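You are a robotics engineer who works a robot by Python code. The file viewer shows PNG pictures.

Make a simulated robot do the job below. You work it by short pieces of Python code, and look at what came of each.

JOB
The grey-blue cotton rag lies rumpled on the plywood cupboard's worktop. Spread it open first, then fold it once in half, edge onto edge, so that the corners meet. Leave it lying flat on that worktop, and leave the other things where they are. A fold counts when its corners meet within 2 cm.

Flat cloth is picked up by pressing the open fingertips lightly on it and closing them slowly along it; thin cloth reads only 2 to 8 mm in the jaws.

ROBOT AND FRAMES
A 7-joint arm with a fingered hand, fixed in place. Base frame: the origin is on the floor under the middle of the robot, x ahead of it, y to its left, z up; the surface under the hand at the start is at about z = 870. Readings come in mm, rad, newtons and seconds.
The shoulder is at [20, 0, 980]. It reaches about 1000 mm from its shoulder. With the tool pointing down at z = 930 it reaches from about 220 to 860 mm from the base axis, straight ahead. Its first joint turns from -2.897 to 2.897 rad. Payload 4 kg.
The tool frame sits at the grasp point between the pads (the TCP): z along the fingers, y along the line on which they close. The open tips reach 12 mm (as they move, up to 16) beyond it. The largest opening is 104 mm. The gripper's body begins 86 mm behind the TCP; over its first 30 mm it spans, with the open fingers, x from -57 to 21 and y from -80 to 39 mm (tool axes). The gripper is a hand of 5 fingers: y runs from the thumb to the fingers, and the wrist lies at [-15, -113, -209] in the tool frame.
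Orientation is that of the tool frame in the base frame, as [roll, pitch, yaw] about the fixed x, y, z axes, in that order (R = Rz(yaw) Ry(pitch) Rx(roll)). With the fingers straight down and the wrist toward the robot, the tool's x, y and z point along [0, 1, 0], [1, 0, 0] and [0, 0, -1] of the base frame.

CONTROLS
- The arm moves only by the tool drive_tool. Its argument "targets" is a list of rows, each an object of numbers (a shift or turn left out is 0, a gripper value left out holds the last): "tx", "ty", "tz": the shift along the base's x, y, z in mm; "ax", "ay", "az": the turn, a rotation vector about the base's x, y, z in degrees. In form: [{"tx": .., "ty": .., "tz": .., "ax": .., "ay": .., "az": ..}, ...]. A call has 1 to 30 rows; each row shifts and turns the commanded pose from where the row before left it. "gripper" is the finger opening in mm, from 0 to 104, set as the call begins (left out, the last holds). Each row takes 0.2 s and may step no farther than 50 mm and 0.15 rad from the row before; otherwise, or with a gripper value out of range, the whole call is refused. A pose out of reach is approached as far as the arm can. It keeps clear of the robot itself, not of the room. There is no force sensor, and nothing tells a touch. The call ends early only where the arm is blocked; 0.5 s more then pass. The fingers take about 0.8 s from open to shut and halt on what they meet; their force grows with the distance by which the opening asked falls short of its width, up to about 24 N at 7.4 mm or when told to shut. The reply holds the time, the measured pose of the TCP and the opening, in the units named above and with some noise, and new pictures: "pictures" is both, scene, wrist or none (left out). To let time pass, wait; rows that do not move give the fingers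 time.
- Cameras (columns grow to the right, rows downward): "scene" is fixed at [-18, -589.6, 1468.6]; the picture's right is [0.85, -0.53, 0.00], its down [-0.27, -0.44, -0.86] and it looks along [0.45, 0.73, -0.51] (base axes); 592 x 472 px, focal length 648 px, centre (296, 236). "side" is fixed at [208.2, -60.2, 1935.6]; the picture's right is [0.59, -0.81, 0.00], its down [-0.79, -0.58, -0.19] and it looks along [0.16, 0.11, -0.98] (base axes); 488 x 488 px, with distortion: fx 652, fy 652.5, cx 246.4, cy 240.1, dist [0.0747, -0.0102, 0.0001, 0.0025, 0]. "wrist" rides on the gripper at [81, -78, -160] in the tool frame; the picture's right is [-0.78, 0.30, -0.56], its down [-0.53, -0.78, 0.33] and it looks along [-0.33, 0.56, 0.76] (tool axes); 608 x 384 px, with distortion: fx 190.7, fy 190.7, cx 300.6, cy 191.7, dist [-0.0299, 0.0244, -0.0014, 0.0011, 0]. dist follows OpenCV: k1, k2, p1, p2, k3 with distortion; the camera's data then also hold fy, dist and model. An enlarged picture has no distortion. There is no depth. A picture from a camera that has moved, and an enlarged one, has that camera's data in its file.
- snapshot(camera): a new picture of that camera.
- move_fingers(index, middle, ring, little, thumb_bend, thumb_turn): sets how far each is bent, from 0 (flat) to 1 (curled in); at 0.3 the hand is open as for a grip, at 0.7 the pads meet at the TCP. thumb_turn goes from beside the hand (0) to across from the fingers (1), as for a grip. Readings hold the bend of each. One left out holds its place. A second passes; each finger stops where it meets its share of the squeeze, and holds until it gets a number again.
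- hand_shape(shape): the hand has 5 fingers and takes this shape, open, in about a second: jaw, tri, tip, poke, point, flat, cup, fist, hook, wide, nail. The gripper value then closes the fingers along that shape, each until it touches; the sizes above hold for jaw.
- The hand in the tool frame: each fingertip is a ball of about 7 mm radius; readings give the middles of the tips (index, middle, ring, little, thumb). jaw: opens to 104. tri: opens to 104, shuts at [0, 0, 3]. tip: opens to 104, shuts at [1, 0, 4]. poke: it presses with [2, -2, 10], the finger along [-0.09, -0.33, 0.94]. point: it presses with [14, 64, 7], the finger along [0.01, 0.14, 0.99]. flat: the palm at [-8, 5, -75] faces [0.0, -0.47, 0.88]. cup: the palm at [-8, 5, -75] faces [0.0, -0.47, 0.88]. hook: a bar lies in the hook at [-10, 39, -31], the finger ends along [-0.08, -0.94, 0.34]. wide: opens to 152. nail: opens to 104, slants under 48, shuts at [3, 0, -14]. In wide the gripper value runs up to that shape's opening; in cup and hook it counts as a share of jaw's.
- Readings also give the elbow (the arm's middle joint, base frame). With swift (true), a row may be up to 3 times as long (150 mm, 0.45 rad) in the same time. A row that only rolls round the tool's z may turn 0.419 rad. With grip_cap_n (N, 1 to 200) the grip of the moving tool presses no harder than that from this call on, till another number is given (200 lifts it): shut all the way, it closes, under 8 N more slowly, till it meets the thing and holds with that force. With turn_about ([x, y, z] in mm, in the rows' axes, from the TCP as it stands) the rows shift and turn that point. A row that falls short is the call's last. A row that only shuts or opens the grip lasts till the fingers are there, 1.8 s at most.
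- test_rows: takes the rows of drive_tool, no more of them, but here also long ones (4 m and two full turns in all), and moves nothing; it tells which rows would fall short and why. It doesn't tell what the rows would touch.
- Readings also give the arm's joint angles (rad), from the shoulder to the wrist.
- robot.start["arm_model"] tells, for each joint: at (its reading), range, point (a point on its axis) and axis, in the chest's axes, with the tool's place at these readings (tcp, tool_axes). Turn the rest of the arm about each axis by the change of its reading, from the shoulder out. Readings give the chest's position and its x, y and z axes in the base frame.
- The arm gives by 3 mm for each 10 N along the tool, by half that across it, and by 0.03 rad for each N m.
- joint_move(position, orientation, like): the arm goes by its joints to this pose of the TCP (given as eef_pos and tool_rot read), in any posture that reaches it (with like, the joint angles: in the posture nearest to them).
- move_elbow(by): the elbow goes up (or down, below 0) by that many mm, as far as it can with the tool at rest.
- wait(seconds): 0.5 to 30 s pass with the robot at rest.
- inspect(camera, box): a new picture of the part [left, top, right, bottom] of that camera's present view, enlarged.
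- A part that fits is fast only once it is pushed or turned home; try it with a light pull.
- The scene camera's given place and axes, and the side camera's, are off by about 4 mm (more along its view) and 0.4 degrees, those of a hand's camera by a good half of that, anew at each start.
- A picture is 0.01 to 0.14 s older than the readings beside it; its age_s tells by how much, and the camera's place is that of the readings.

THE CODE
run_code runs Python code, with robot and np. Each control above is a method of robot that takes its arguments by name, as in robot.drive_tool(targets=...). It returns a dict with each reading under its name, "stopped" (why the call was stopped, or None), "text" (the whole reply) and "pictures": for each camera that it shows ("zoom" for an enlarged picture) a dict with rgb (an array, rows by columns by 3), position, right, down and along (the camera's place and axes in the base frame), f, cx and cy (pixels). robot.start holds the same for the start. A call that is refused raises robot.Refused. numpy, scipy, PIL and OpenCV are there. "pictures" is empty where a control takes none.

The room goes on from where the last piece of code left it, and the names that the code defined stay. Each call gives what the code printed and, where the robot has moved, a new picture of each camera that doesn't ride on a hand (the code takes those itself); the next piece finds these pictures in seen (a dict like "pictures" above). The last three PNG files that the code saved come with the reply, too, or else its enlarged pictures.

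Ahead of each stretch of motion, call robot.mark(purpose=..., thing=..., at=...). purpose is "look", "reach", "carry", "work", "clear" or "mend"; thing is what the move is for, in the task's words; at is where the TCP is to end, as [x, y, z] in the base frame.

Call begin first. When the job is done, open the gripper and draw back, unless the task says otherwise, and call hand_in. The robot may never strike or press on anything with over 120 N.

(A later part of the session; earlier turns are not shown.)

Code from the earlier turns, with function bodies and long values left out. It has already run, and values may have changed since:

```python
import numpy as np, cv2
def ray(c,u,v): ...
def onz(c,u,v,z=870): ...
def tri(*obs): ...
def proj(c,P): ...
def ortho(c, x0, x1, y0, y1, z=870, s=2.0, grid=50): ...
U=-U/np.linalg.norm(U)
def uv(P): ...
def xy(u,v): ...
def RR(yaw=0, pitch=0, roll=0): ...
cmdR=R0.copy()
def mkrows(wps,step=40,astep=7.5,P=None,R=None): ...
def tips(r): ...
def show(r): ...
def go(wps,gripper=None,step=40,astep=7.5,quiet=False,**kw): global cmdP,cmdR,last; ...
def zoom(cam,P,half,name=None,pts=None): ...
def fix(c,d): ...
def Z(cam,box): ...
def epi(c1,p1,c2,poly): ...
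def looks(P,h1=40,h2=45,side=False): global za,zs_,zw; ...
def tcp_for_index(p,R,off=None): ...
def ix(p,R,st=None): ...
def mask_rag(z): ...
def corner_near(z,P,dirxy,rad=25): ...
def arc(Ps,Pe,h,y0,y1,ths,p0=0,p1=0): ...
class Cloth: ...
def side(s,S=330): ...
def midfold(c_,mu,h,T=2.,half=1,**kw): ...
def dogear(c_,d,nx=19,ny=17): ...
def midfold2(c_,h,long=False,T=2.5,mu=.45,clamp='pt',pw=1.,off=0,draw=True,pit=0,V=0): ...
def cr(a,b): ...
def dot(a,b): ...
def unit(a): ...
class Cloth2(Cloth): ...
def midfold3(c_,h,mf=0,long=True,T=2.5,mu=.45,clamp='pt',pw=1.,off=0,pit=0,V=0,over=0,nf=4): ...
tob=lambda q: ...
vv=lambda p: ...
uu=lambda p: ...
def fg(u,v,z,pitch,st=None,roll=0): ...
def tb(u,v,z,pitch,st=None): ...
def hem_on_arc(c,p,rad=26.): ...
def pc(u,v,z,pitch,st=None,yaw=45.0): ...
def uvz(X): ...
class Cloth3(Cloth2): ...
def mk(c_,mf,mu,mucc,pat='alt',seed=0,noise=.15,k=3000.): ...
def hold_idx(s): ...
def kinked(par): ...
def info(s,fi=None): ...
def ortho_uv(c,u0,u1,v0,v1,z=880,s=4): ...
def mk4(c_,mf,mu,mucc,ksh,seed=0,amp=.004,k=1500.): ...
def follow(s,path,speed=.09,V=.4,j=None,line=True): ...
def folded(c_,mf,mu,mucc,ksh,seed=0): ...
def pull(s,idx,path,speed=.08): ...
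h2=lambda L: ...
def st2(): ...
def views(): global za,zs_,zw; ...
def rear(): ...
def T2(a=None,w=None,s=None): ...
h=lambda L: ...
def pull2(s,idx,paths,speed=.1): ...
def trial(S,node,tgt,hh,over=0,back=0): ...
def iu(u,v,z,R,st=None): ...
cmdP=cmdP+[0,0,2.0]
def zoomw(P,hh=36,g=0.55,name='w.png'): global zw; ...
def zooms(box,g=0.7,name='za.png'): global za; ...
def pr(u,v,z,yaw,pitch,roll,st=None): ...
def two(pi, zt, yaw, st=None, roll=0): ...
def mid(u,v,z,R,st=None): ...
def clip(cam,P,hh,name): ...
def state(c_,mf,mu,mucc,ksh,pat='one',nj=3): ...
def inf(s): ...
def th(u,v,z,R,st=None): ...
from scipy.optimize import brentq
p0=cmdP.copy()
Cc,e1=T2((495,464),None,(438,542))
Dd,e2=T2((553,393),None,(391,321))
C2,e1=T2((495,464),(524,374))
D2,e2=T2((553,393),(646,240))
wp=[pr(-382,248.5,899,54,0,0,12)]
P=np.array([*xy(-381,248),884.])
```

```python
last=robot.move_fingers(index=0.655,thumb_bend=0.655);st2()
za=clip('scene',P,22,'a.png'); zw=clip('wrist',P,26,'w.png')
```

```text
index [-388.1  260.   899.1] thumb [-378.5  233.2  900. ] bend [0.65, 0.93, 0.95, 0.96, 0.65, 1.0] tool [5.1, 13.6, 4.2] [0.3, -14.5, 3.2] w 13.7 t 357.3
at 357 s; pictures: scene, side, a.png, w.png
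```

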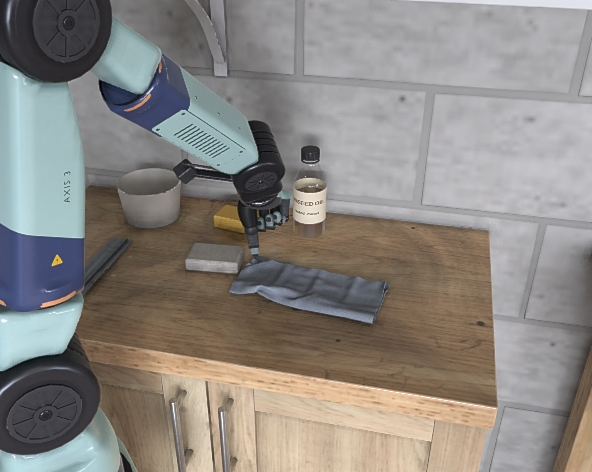

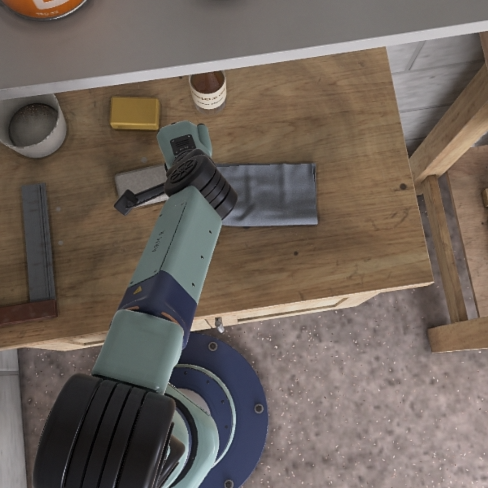

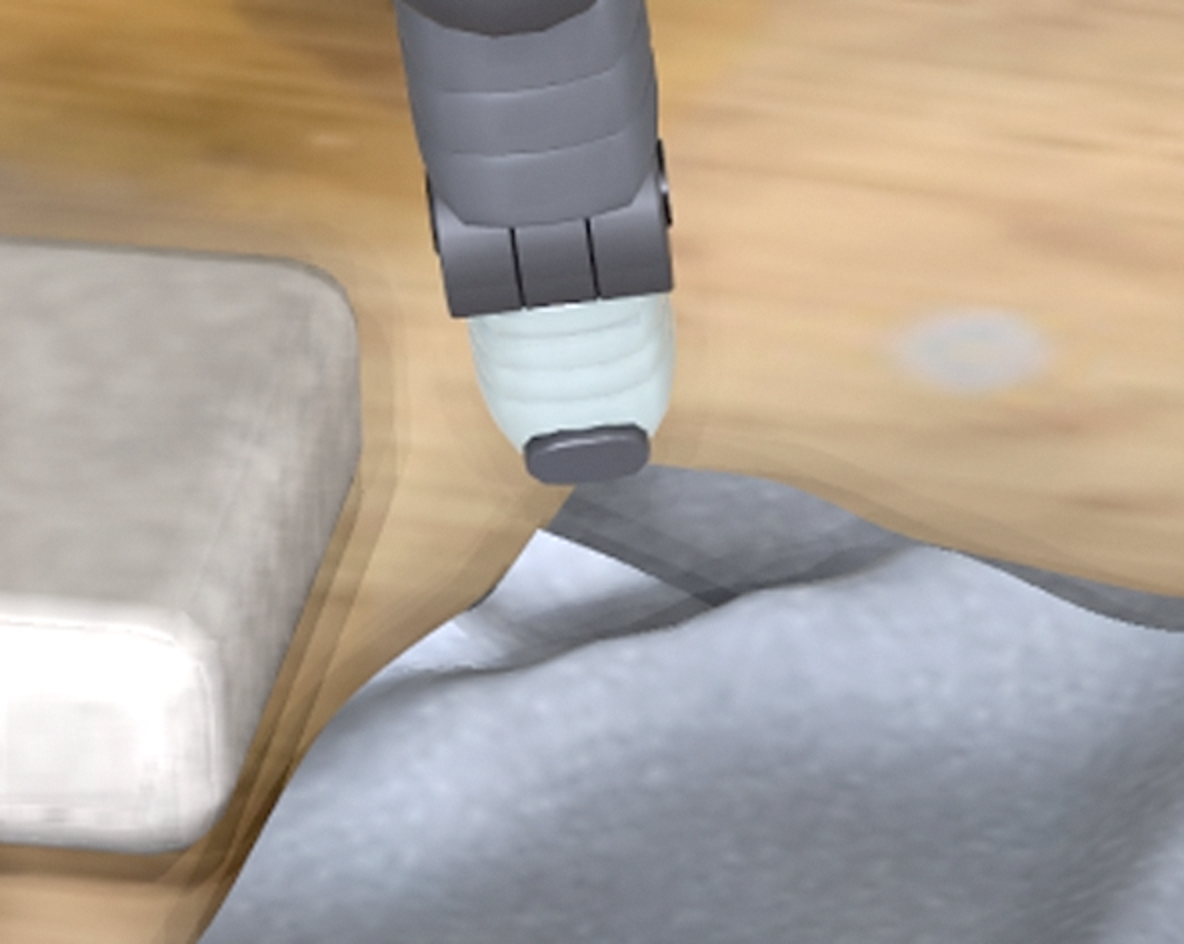

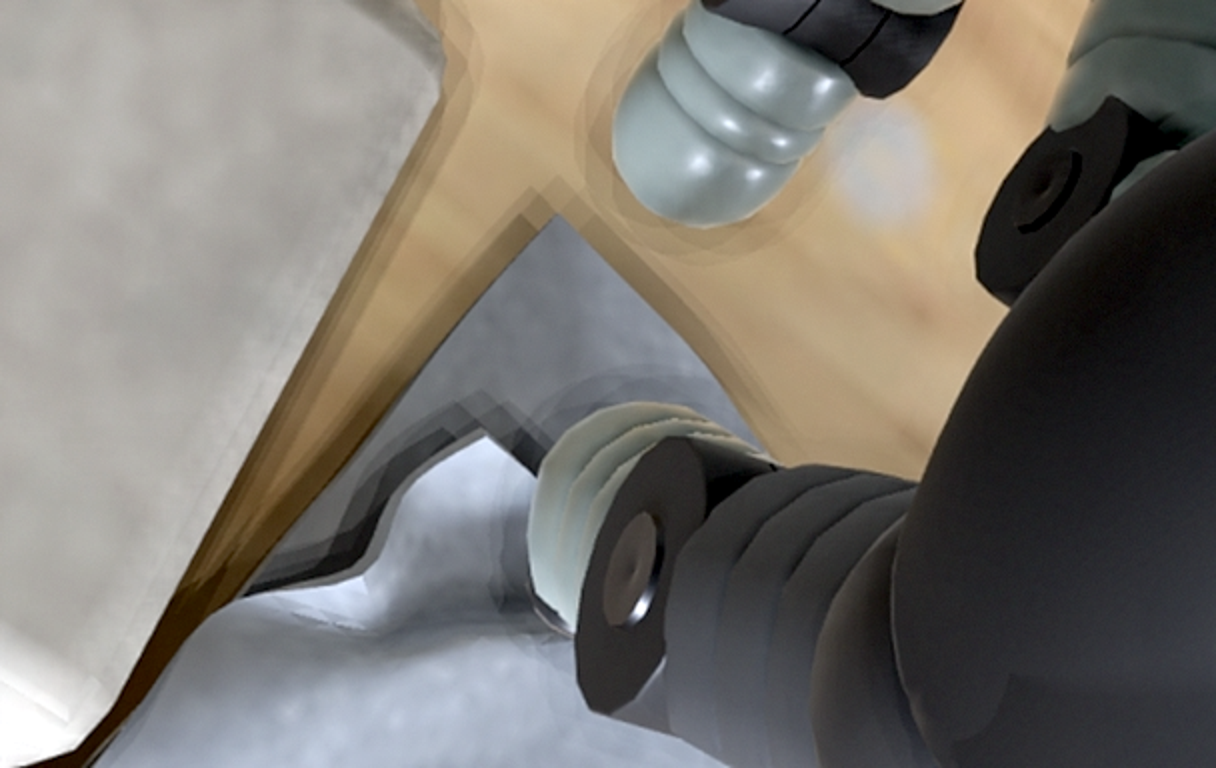

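```python
T=tips(last);p,d=ray(zw,700/2,143/2);Ic=p+d*((T[0]-p)@d)/(d@d);off=T[0]-Ic;print('off',off.round(1))
W_=lambda a,b,z:np.round(uvz(onz(zw,a/2,b/2,z-off[2])+off),1)
for z in (871.5,873.5):
    print('D',W_(557,212,z),'C',W_(486,435,z+7),'valleyL',W_(365,578,z+2),'crestM',W_(540,640,z+10),'crestL',W_(215,610,z+6),'bothem',W_(770,455,z))
print([np.round(uvz(cmdP+cmdR@np.array(last['fingertips'][i])),1) for i in (0,4)])
```

```text
off [ 1.8 -1.5  0.9]
D [-386.   263.4  871.5] C [-383.6  241.6  878.5] valleyL [-384.1  229.4  873.5] crestM [-373.   230.8  881.5] crestL [-393.4  219.7  877.5] bothem [-359.5  259.1  871.5]
D [-386.6  262.3  873.5] C [-384.2  240.7  880.5] valleyL [-384.8  228.7  875.5] crestM [-373.8  230.   883.5] crestL [-393.9  219.   879.5] bothem [-360.4  258.   873.5]
[array([-389.2,  261.1,  899.1]), array([-379.8,  234.2,  900.1])]
at 357 s; pictures: none, as the robot has not moved
```

```python
last=robot.move_fingers(thumb_bend=0.68);st2()
wp=[two((-383.8,260.5,889),889.3,42,11),two((-383.8,260.8,878.2),879.0,42,4)]
print([np.round(uvz(wp[-1][0]+wp[-1][1]@np.array(last['fingertips'][i])),1) for i in (0,4)])
robot.mark(purpose='mend',thing='rag',at=wp[-1][0].round().tolist())
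go(wp,quiet=True);st2()
P=np.array([*xy(-381,244),878.])
za=clip('scene',P,22,'a.png'); zw=clip('wrist',P,28,'w.png')
```

```text
index [-388.9  259.6  899.2] thumb [-379.2  236.7  900.1] bend [0.65, 0.93, 0.95, 0.96, 0.68, 1.0] tool [6.0, 13.3, 4.1] [0.4, -10.9, 3.2] w 10.2 t 358.2
[array([-383.8,  260.8,  878.2]), array([-379.2,  236.4,  879. ])]
index [-383.3  261.9  880.1] thumb [-378.6  237.5  880.8] bend [0.65, 0.93, 0.95, 0.96, 0.68, 1.0] tool [6.0, 13.3, 4.1] [0.4, -10.9, 3.2] w 9.5 t 359.6
at 360 s; pictures: scene, side, a.png, w.png
```

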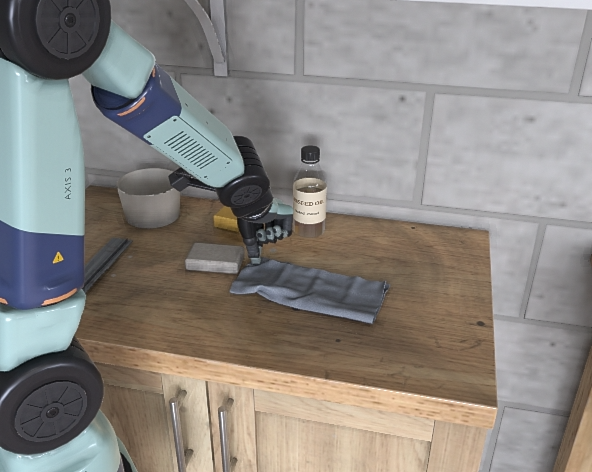

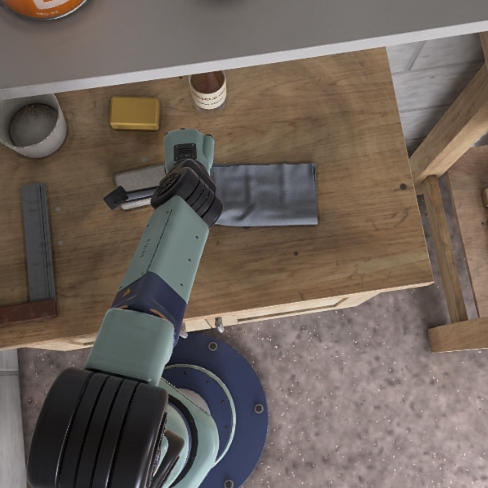

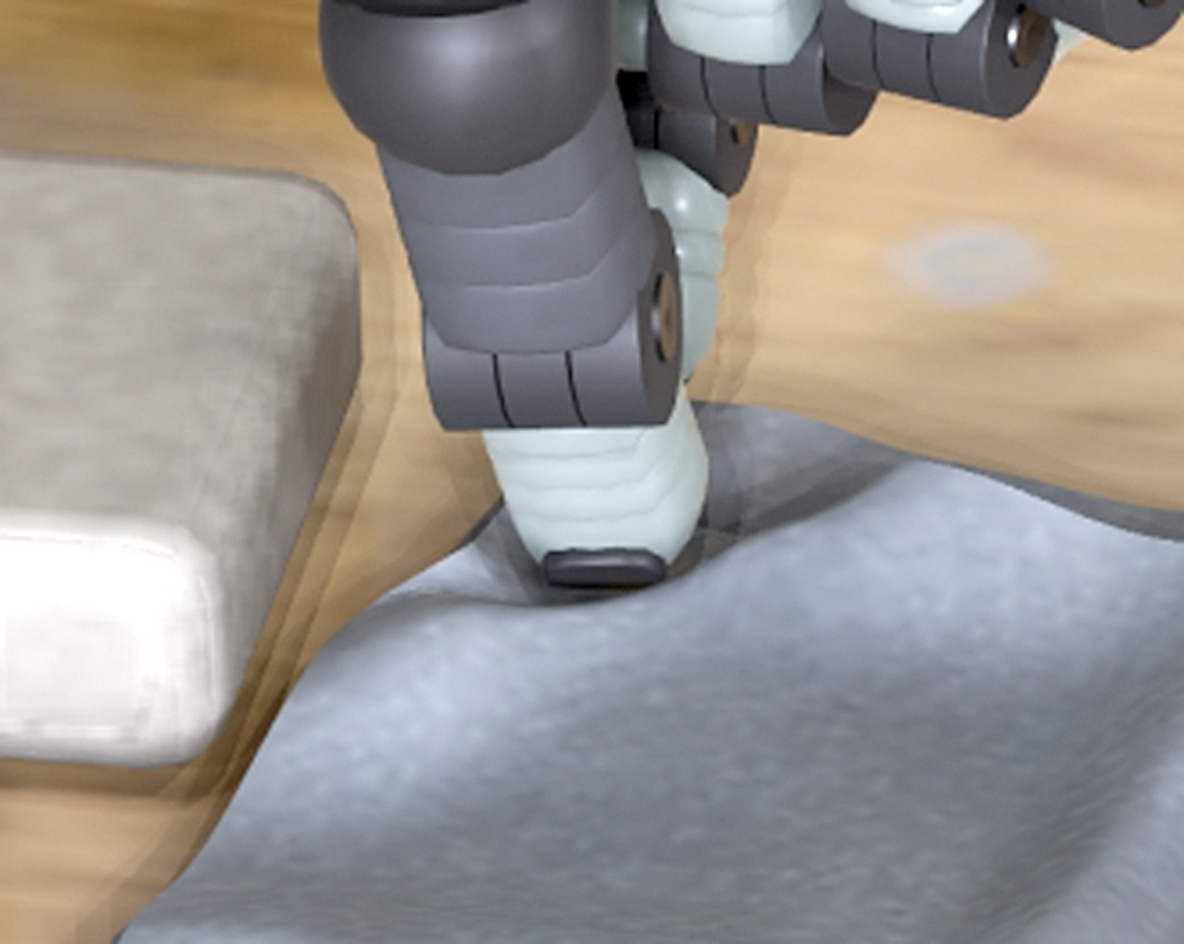

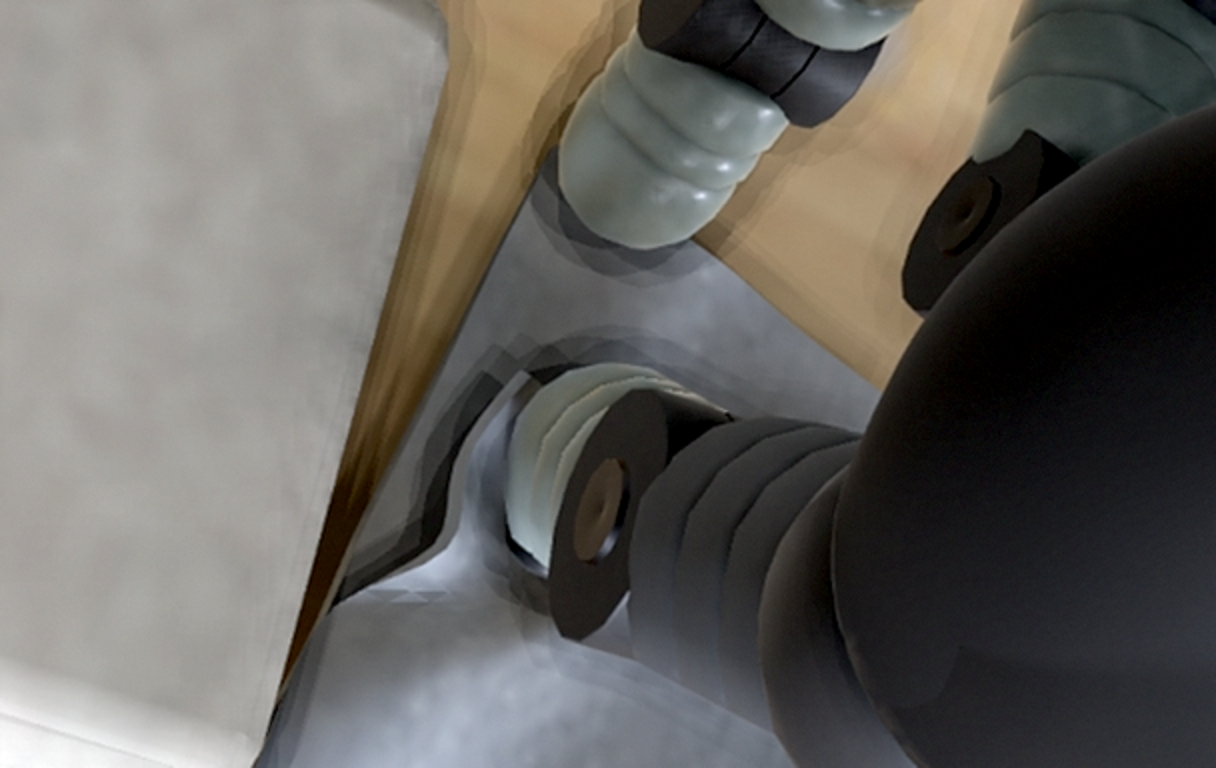

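```python
b=np.array(last['fingertips'][4]);a=np.array(last['fingertips'][0]);Tc=cmdP+cmdR@b
pp=brentq(lambda p:(RR(42,p)@(a-b))[2]+2.4,-30,30);R=RR(42,pp);print(pp)
go([(Tc+[0,0,0.3]-R@b,R)],astep=3,quiet=True);st2()
zw=clip('wrist',P,28,'w0.png')
last=robot.move_fingers(index=0.69,thumb_bend=0.725);st2()
za=clip('scene',P,22,'a.png'); zw=clip('wrist',P,28,'w.png')
```

```text
-3.5577839091934687
index [-382.6  262.2  877.9] thumb [-378.   238.9  880.6] bend [0.66, 0.93, 0.95, 0.96, 0.68, 1.0] tool [6.0, 13.1, 4.3] [0.5, -10.1, 3.0] w 9.3 t 360.4
index [-382.5  257.6  879.2] thumb [-377.8  244.   881.4] bend [0.69, 0.93, 0.95, 0.96, 0.71, 1.0] tool [5.7, 8.3, 3.5] [0.5, -5.2, 2.1] w 0.1 t 361.6
at 362 s; pictures: scene, side, w0.png, a.png, w.png
```

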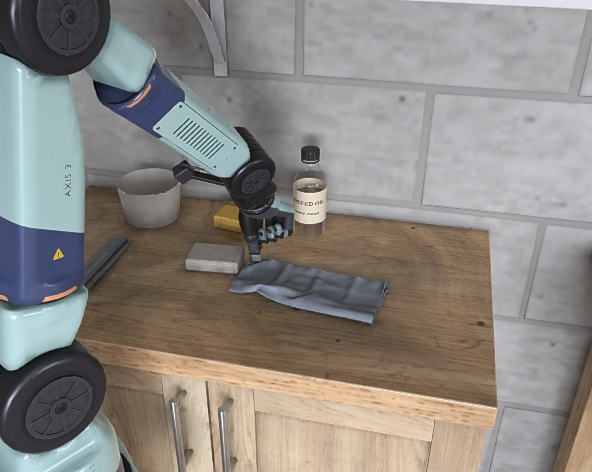

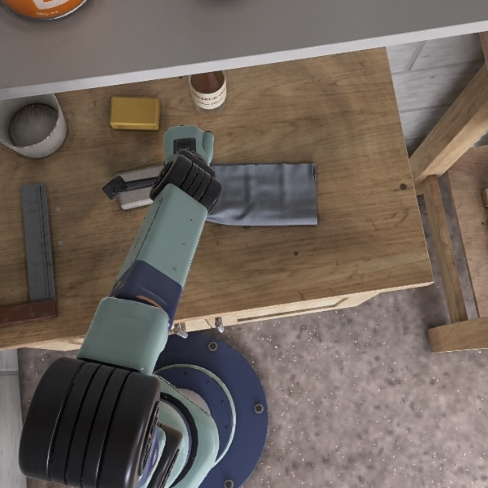

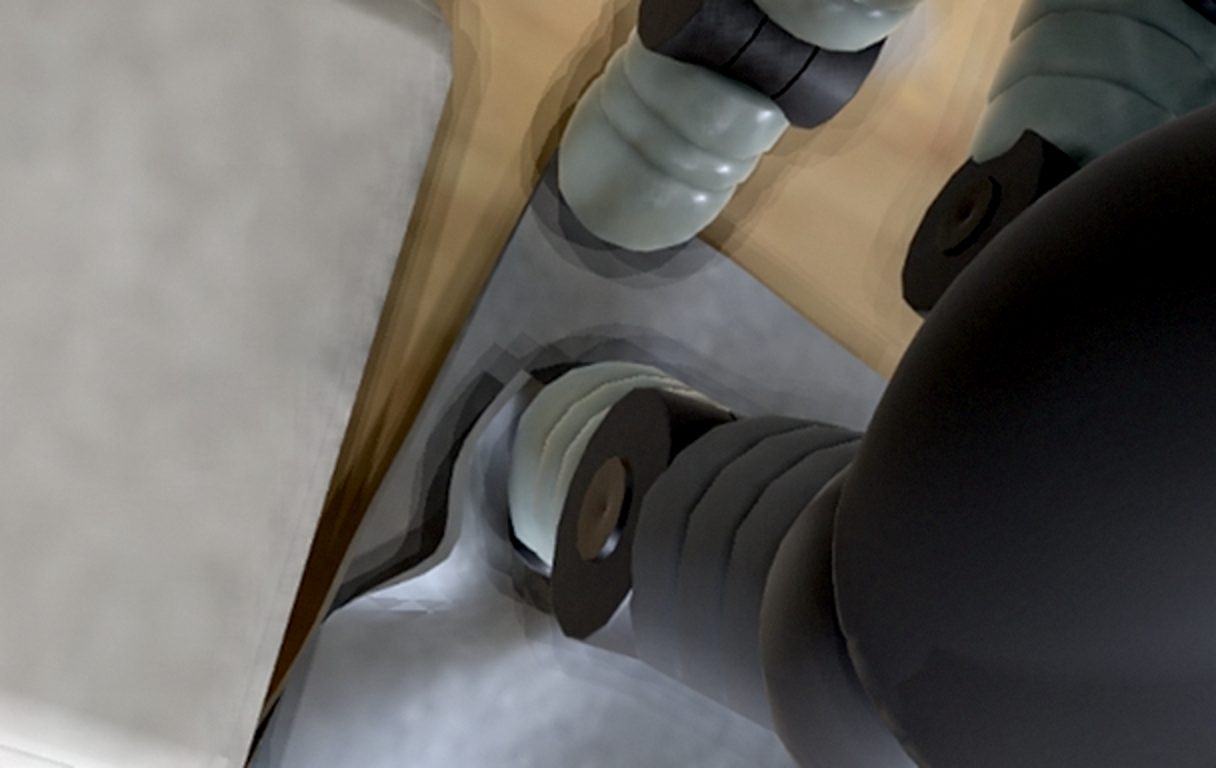

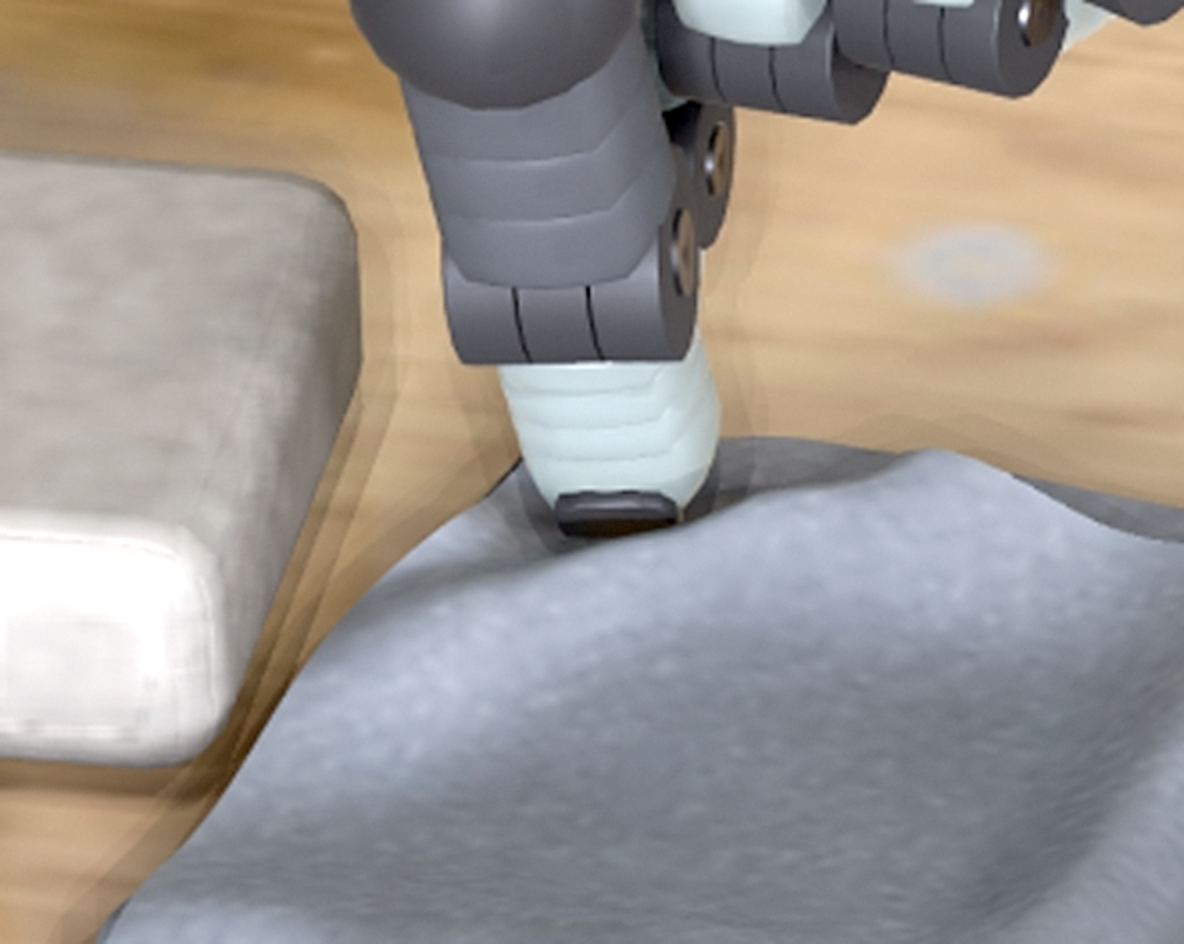

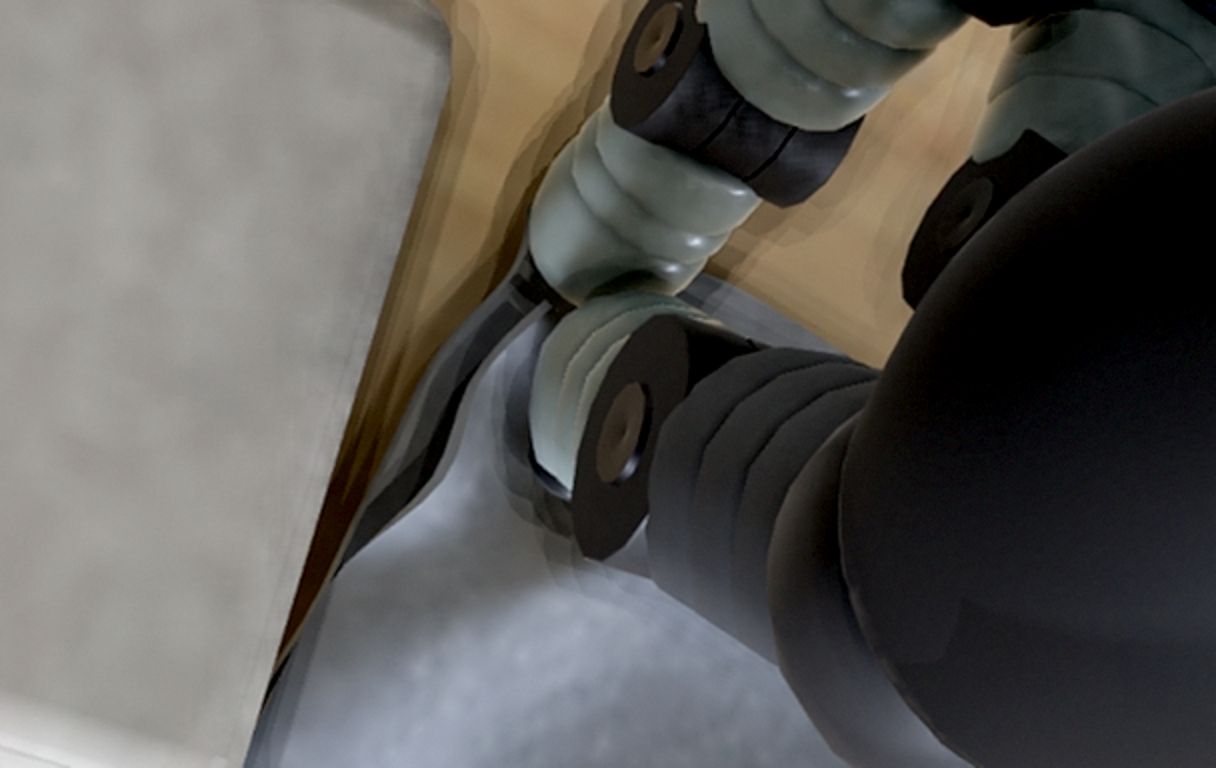

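```python
za=clip('scene',np.r_[xy(-285,200),880],70,'a.png');zoomw(np.r_[xy(-384,248),876],16,0.4,'w.png');zw=clip('wrist',np.r_[xy(-365,205),880],56,'w0.png')
```

```text
at 362 s; pictures: a.png, w.png, w0.png
```

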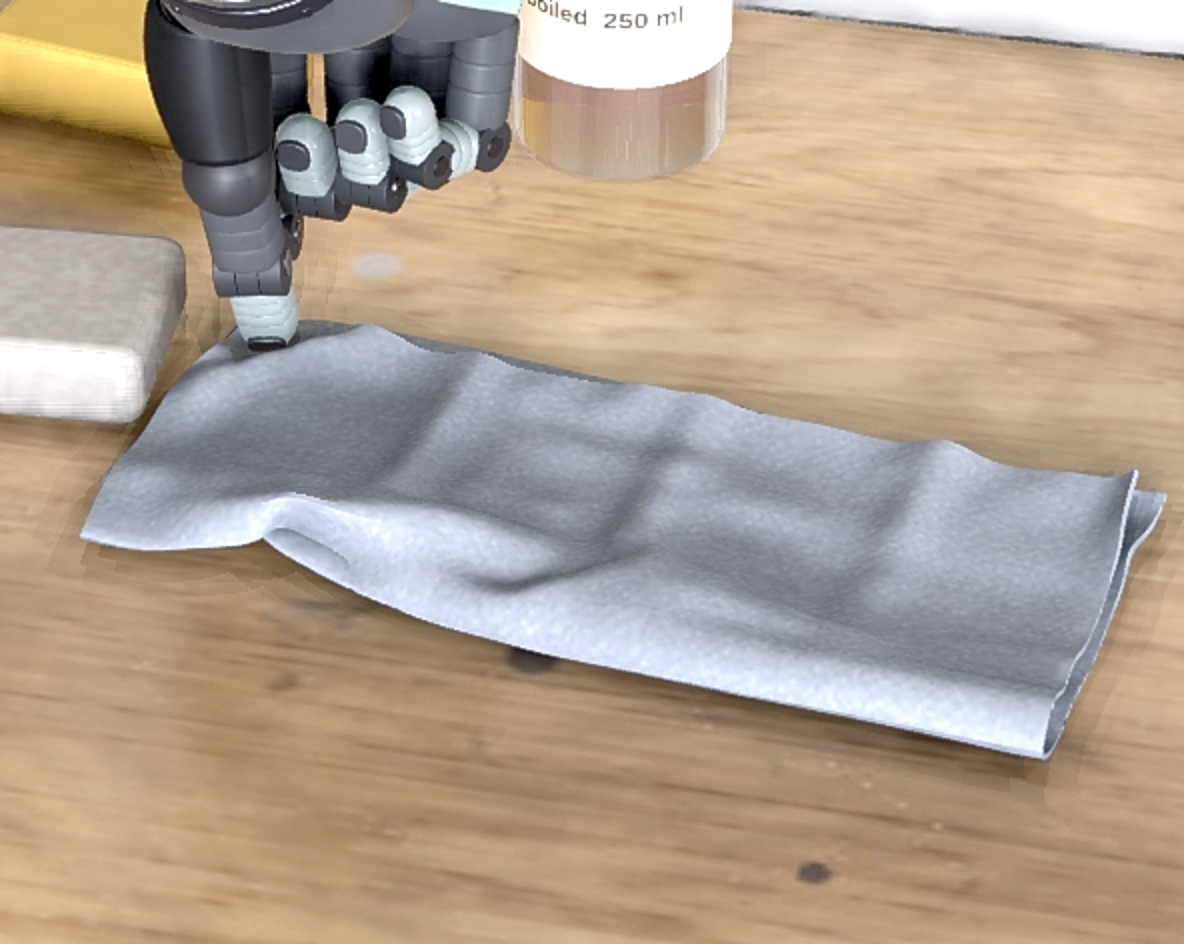

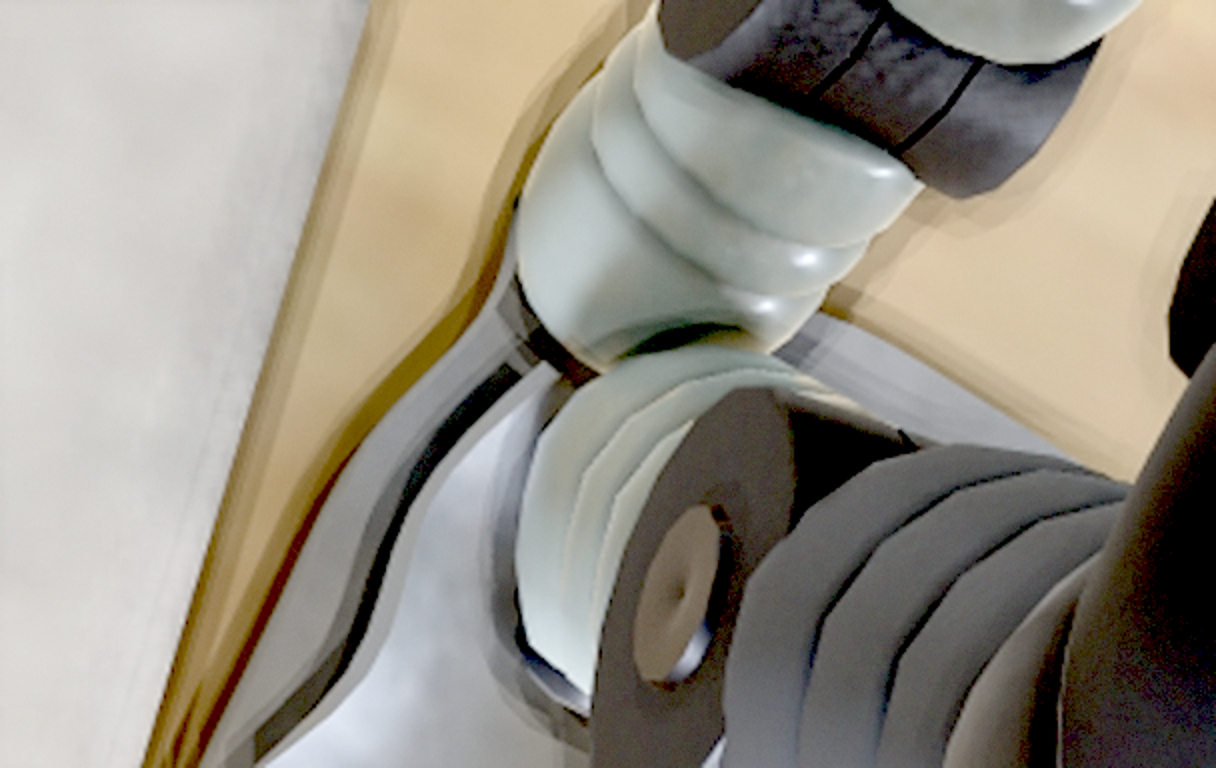

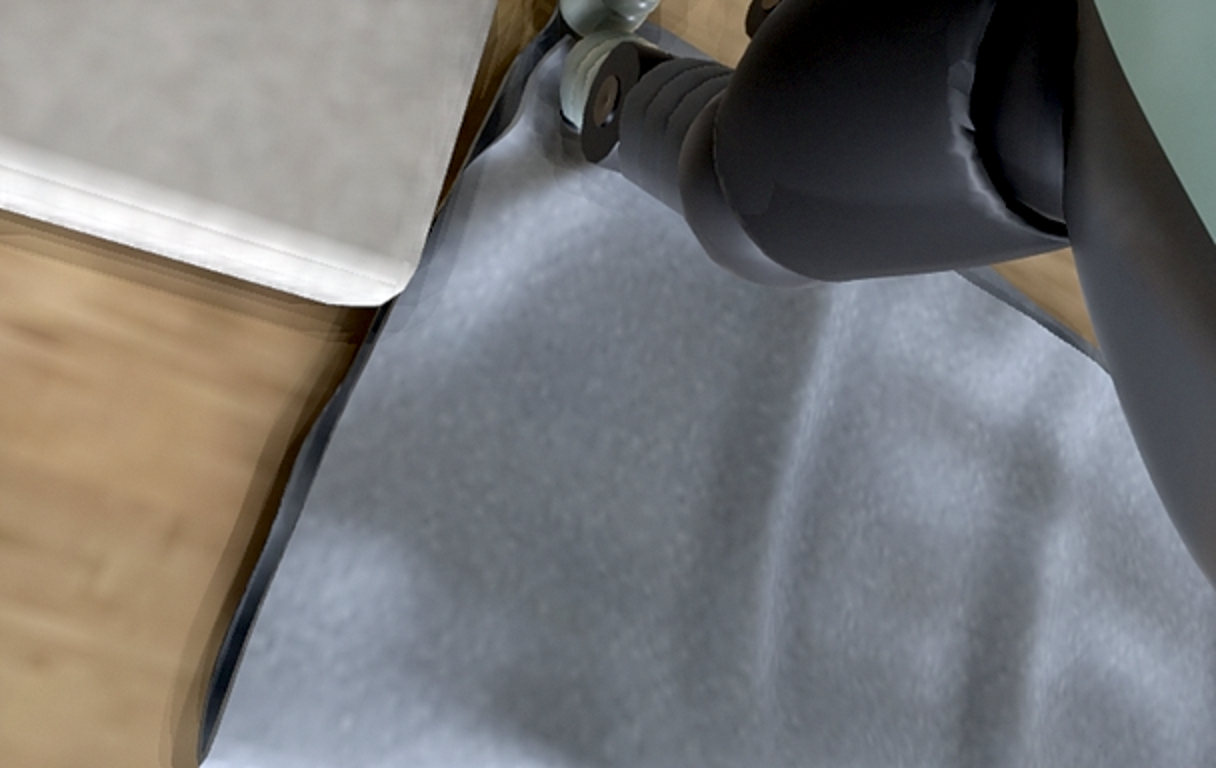

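```python
p0=cmdP.copy()
robot.mark(purpose='clear',thing='rag',at=(p0+[0,0,12]).round().tolist())
go([(p0+[0,0,12],None,4)],quiet=True);st2()
za=clip('scene',P,22,'a.png'); zw=clip('wrist',P,26,'w.png')
```

```text
index [-381.1  256.9  889.1] thumb [-376.6  242.4  891.8] bend [0.68, 0.93, 0.95, 0.96, 0.72, 1.0] tool [5.5, 9.3, 3.9] [0.5, -5.2, 2.1] w 0.1 t 362.7
at 363 s; pictures: scene, side, a.png, w.png
```

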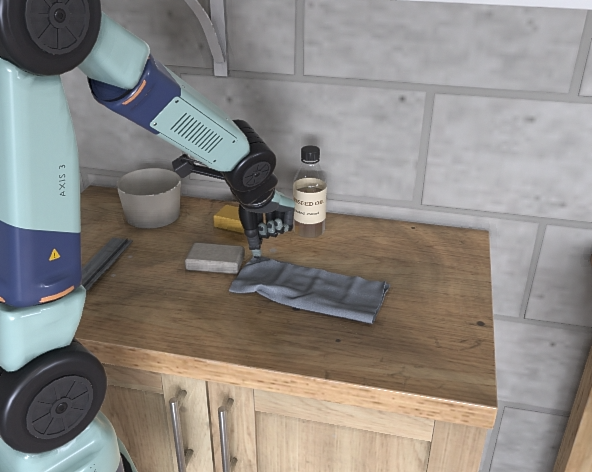

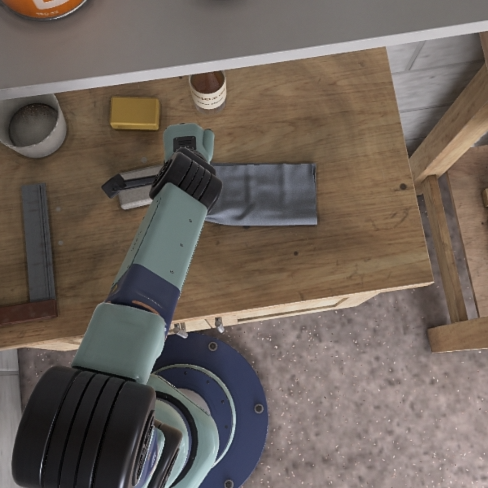

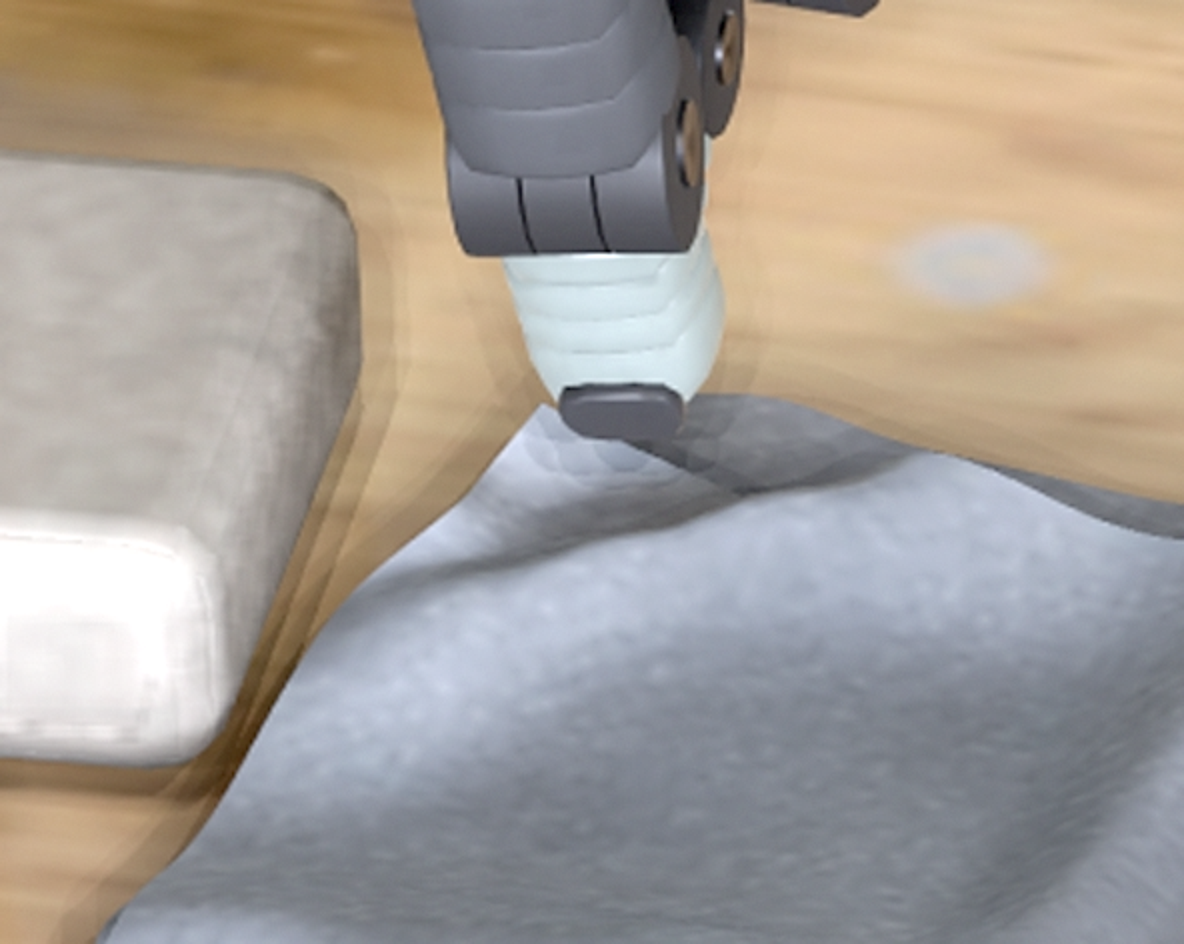

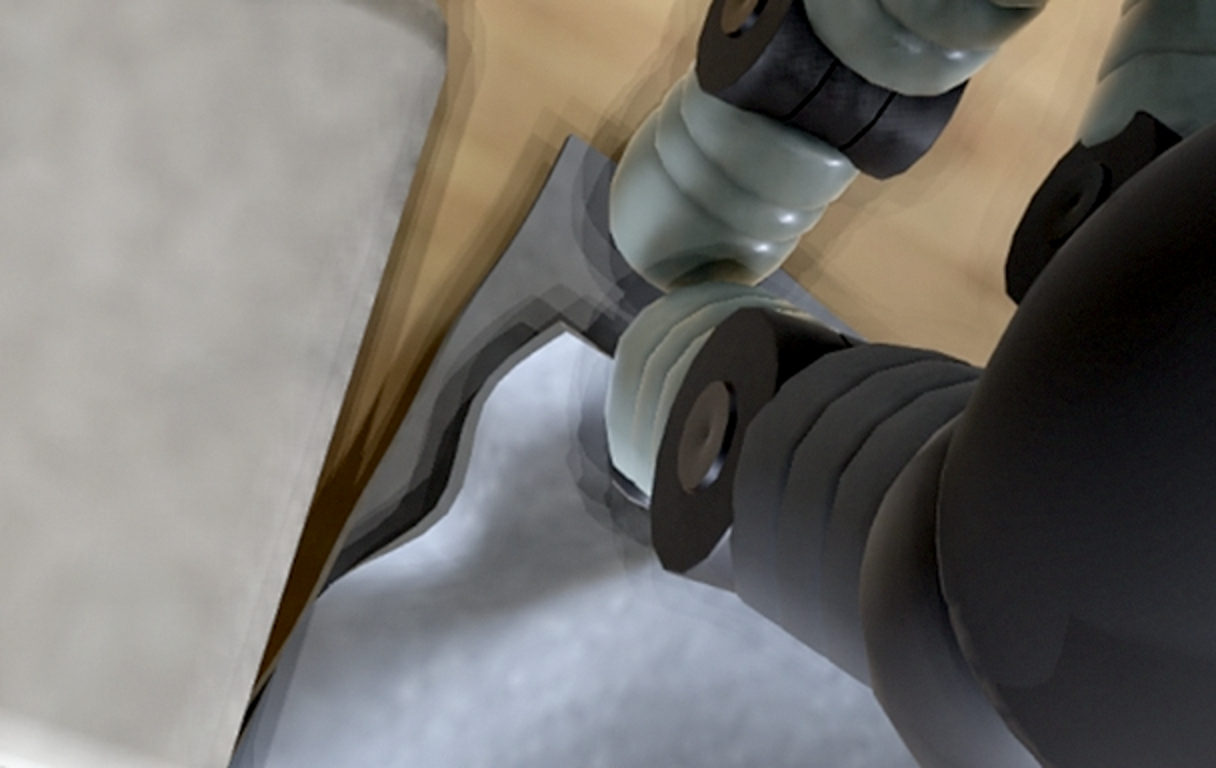

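```python
C2,e=T2((543,404),(567,331));print('C',C2,e)
blk=T2((362,345),(445,60));print('block far corner',blk)
for z in (874,876,878,880): 
    D2=np.array(uvz(onz(zw,570/2,134/2,z)));print(z,D2.round(1),(C2-D2).round(1),np.linalg.norm(C2-D2).round(1))
hs=h([(700,396),(760,396),(810,408),(870,433),(920,450)])
for p in h([(790,275),(840,322)]):
    X,e=epi(zw,p,za,hs);print('bottom hem',p,np.round(uvz(X),1),e)
```

```text
C [-386.8  245.5  882.1] [1.4, 1.4]
block far corner (array([-403.8,  258.3,  878.7]), [1.0, 1.0])
874 [-390.2  260.9  874. ] [  3.4 -15.4   8.1] 17.7
876 [-391.  260.  876.] [  4.2 -14.5   6.1] 16.3
878 [-391.8  259.2  878. ] [  5.  -13.7   4.1] 15.1
880 [-392.5  258.3  880. ] [  5.7 -12.8   2.1] 14.2
bottom hem (395.0, 137.5) [-371.3  257.8  878.5] [0.0, 0.0]
bottom hem (420.0, 161.0) [-366.1  256.4  878.6] [0.0, 0.0]
at 363 s; pictures: none, as the robot has not moved
```

```python
wp=[pr(-366,238,925,44,0,0,20)]
robot.mark(purpose='clear',thing='rag',at=wp[-1][0].round().tolist())
go(wp,quiet=True);st2()
P=np.array([*xy(-384,252),878.])
za=clip('scene',P,14,'a.png'); zw=clip('wrist',P,18,'w.png');zs_=clip('side',P,20,'s.png')
```

```text
index [-370.7  247.6  925.4] thumb [-365.7  233.1  927.2] bend [0.68, 0.93, 0.95, 0.96, 0.72, 1.0] tool [5.5, 9.3, 3.9] [0.5, -5.2, 2.1] w 0.1 t 363.6
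at 364 s; pictures: scene, side, a.png, w.png, s.png
```

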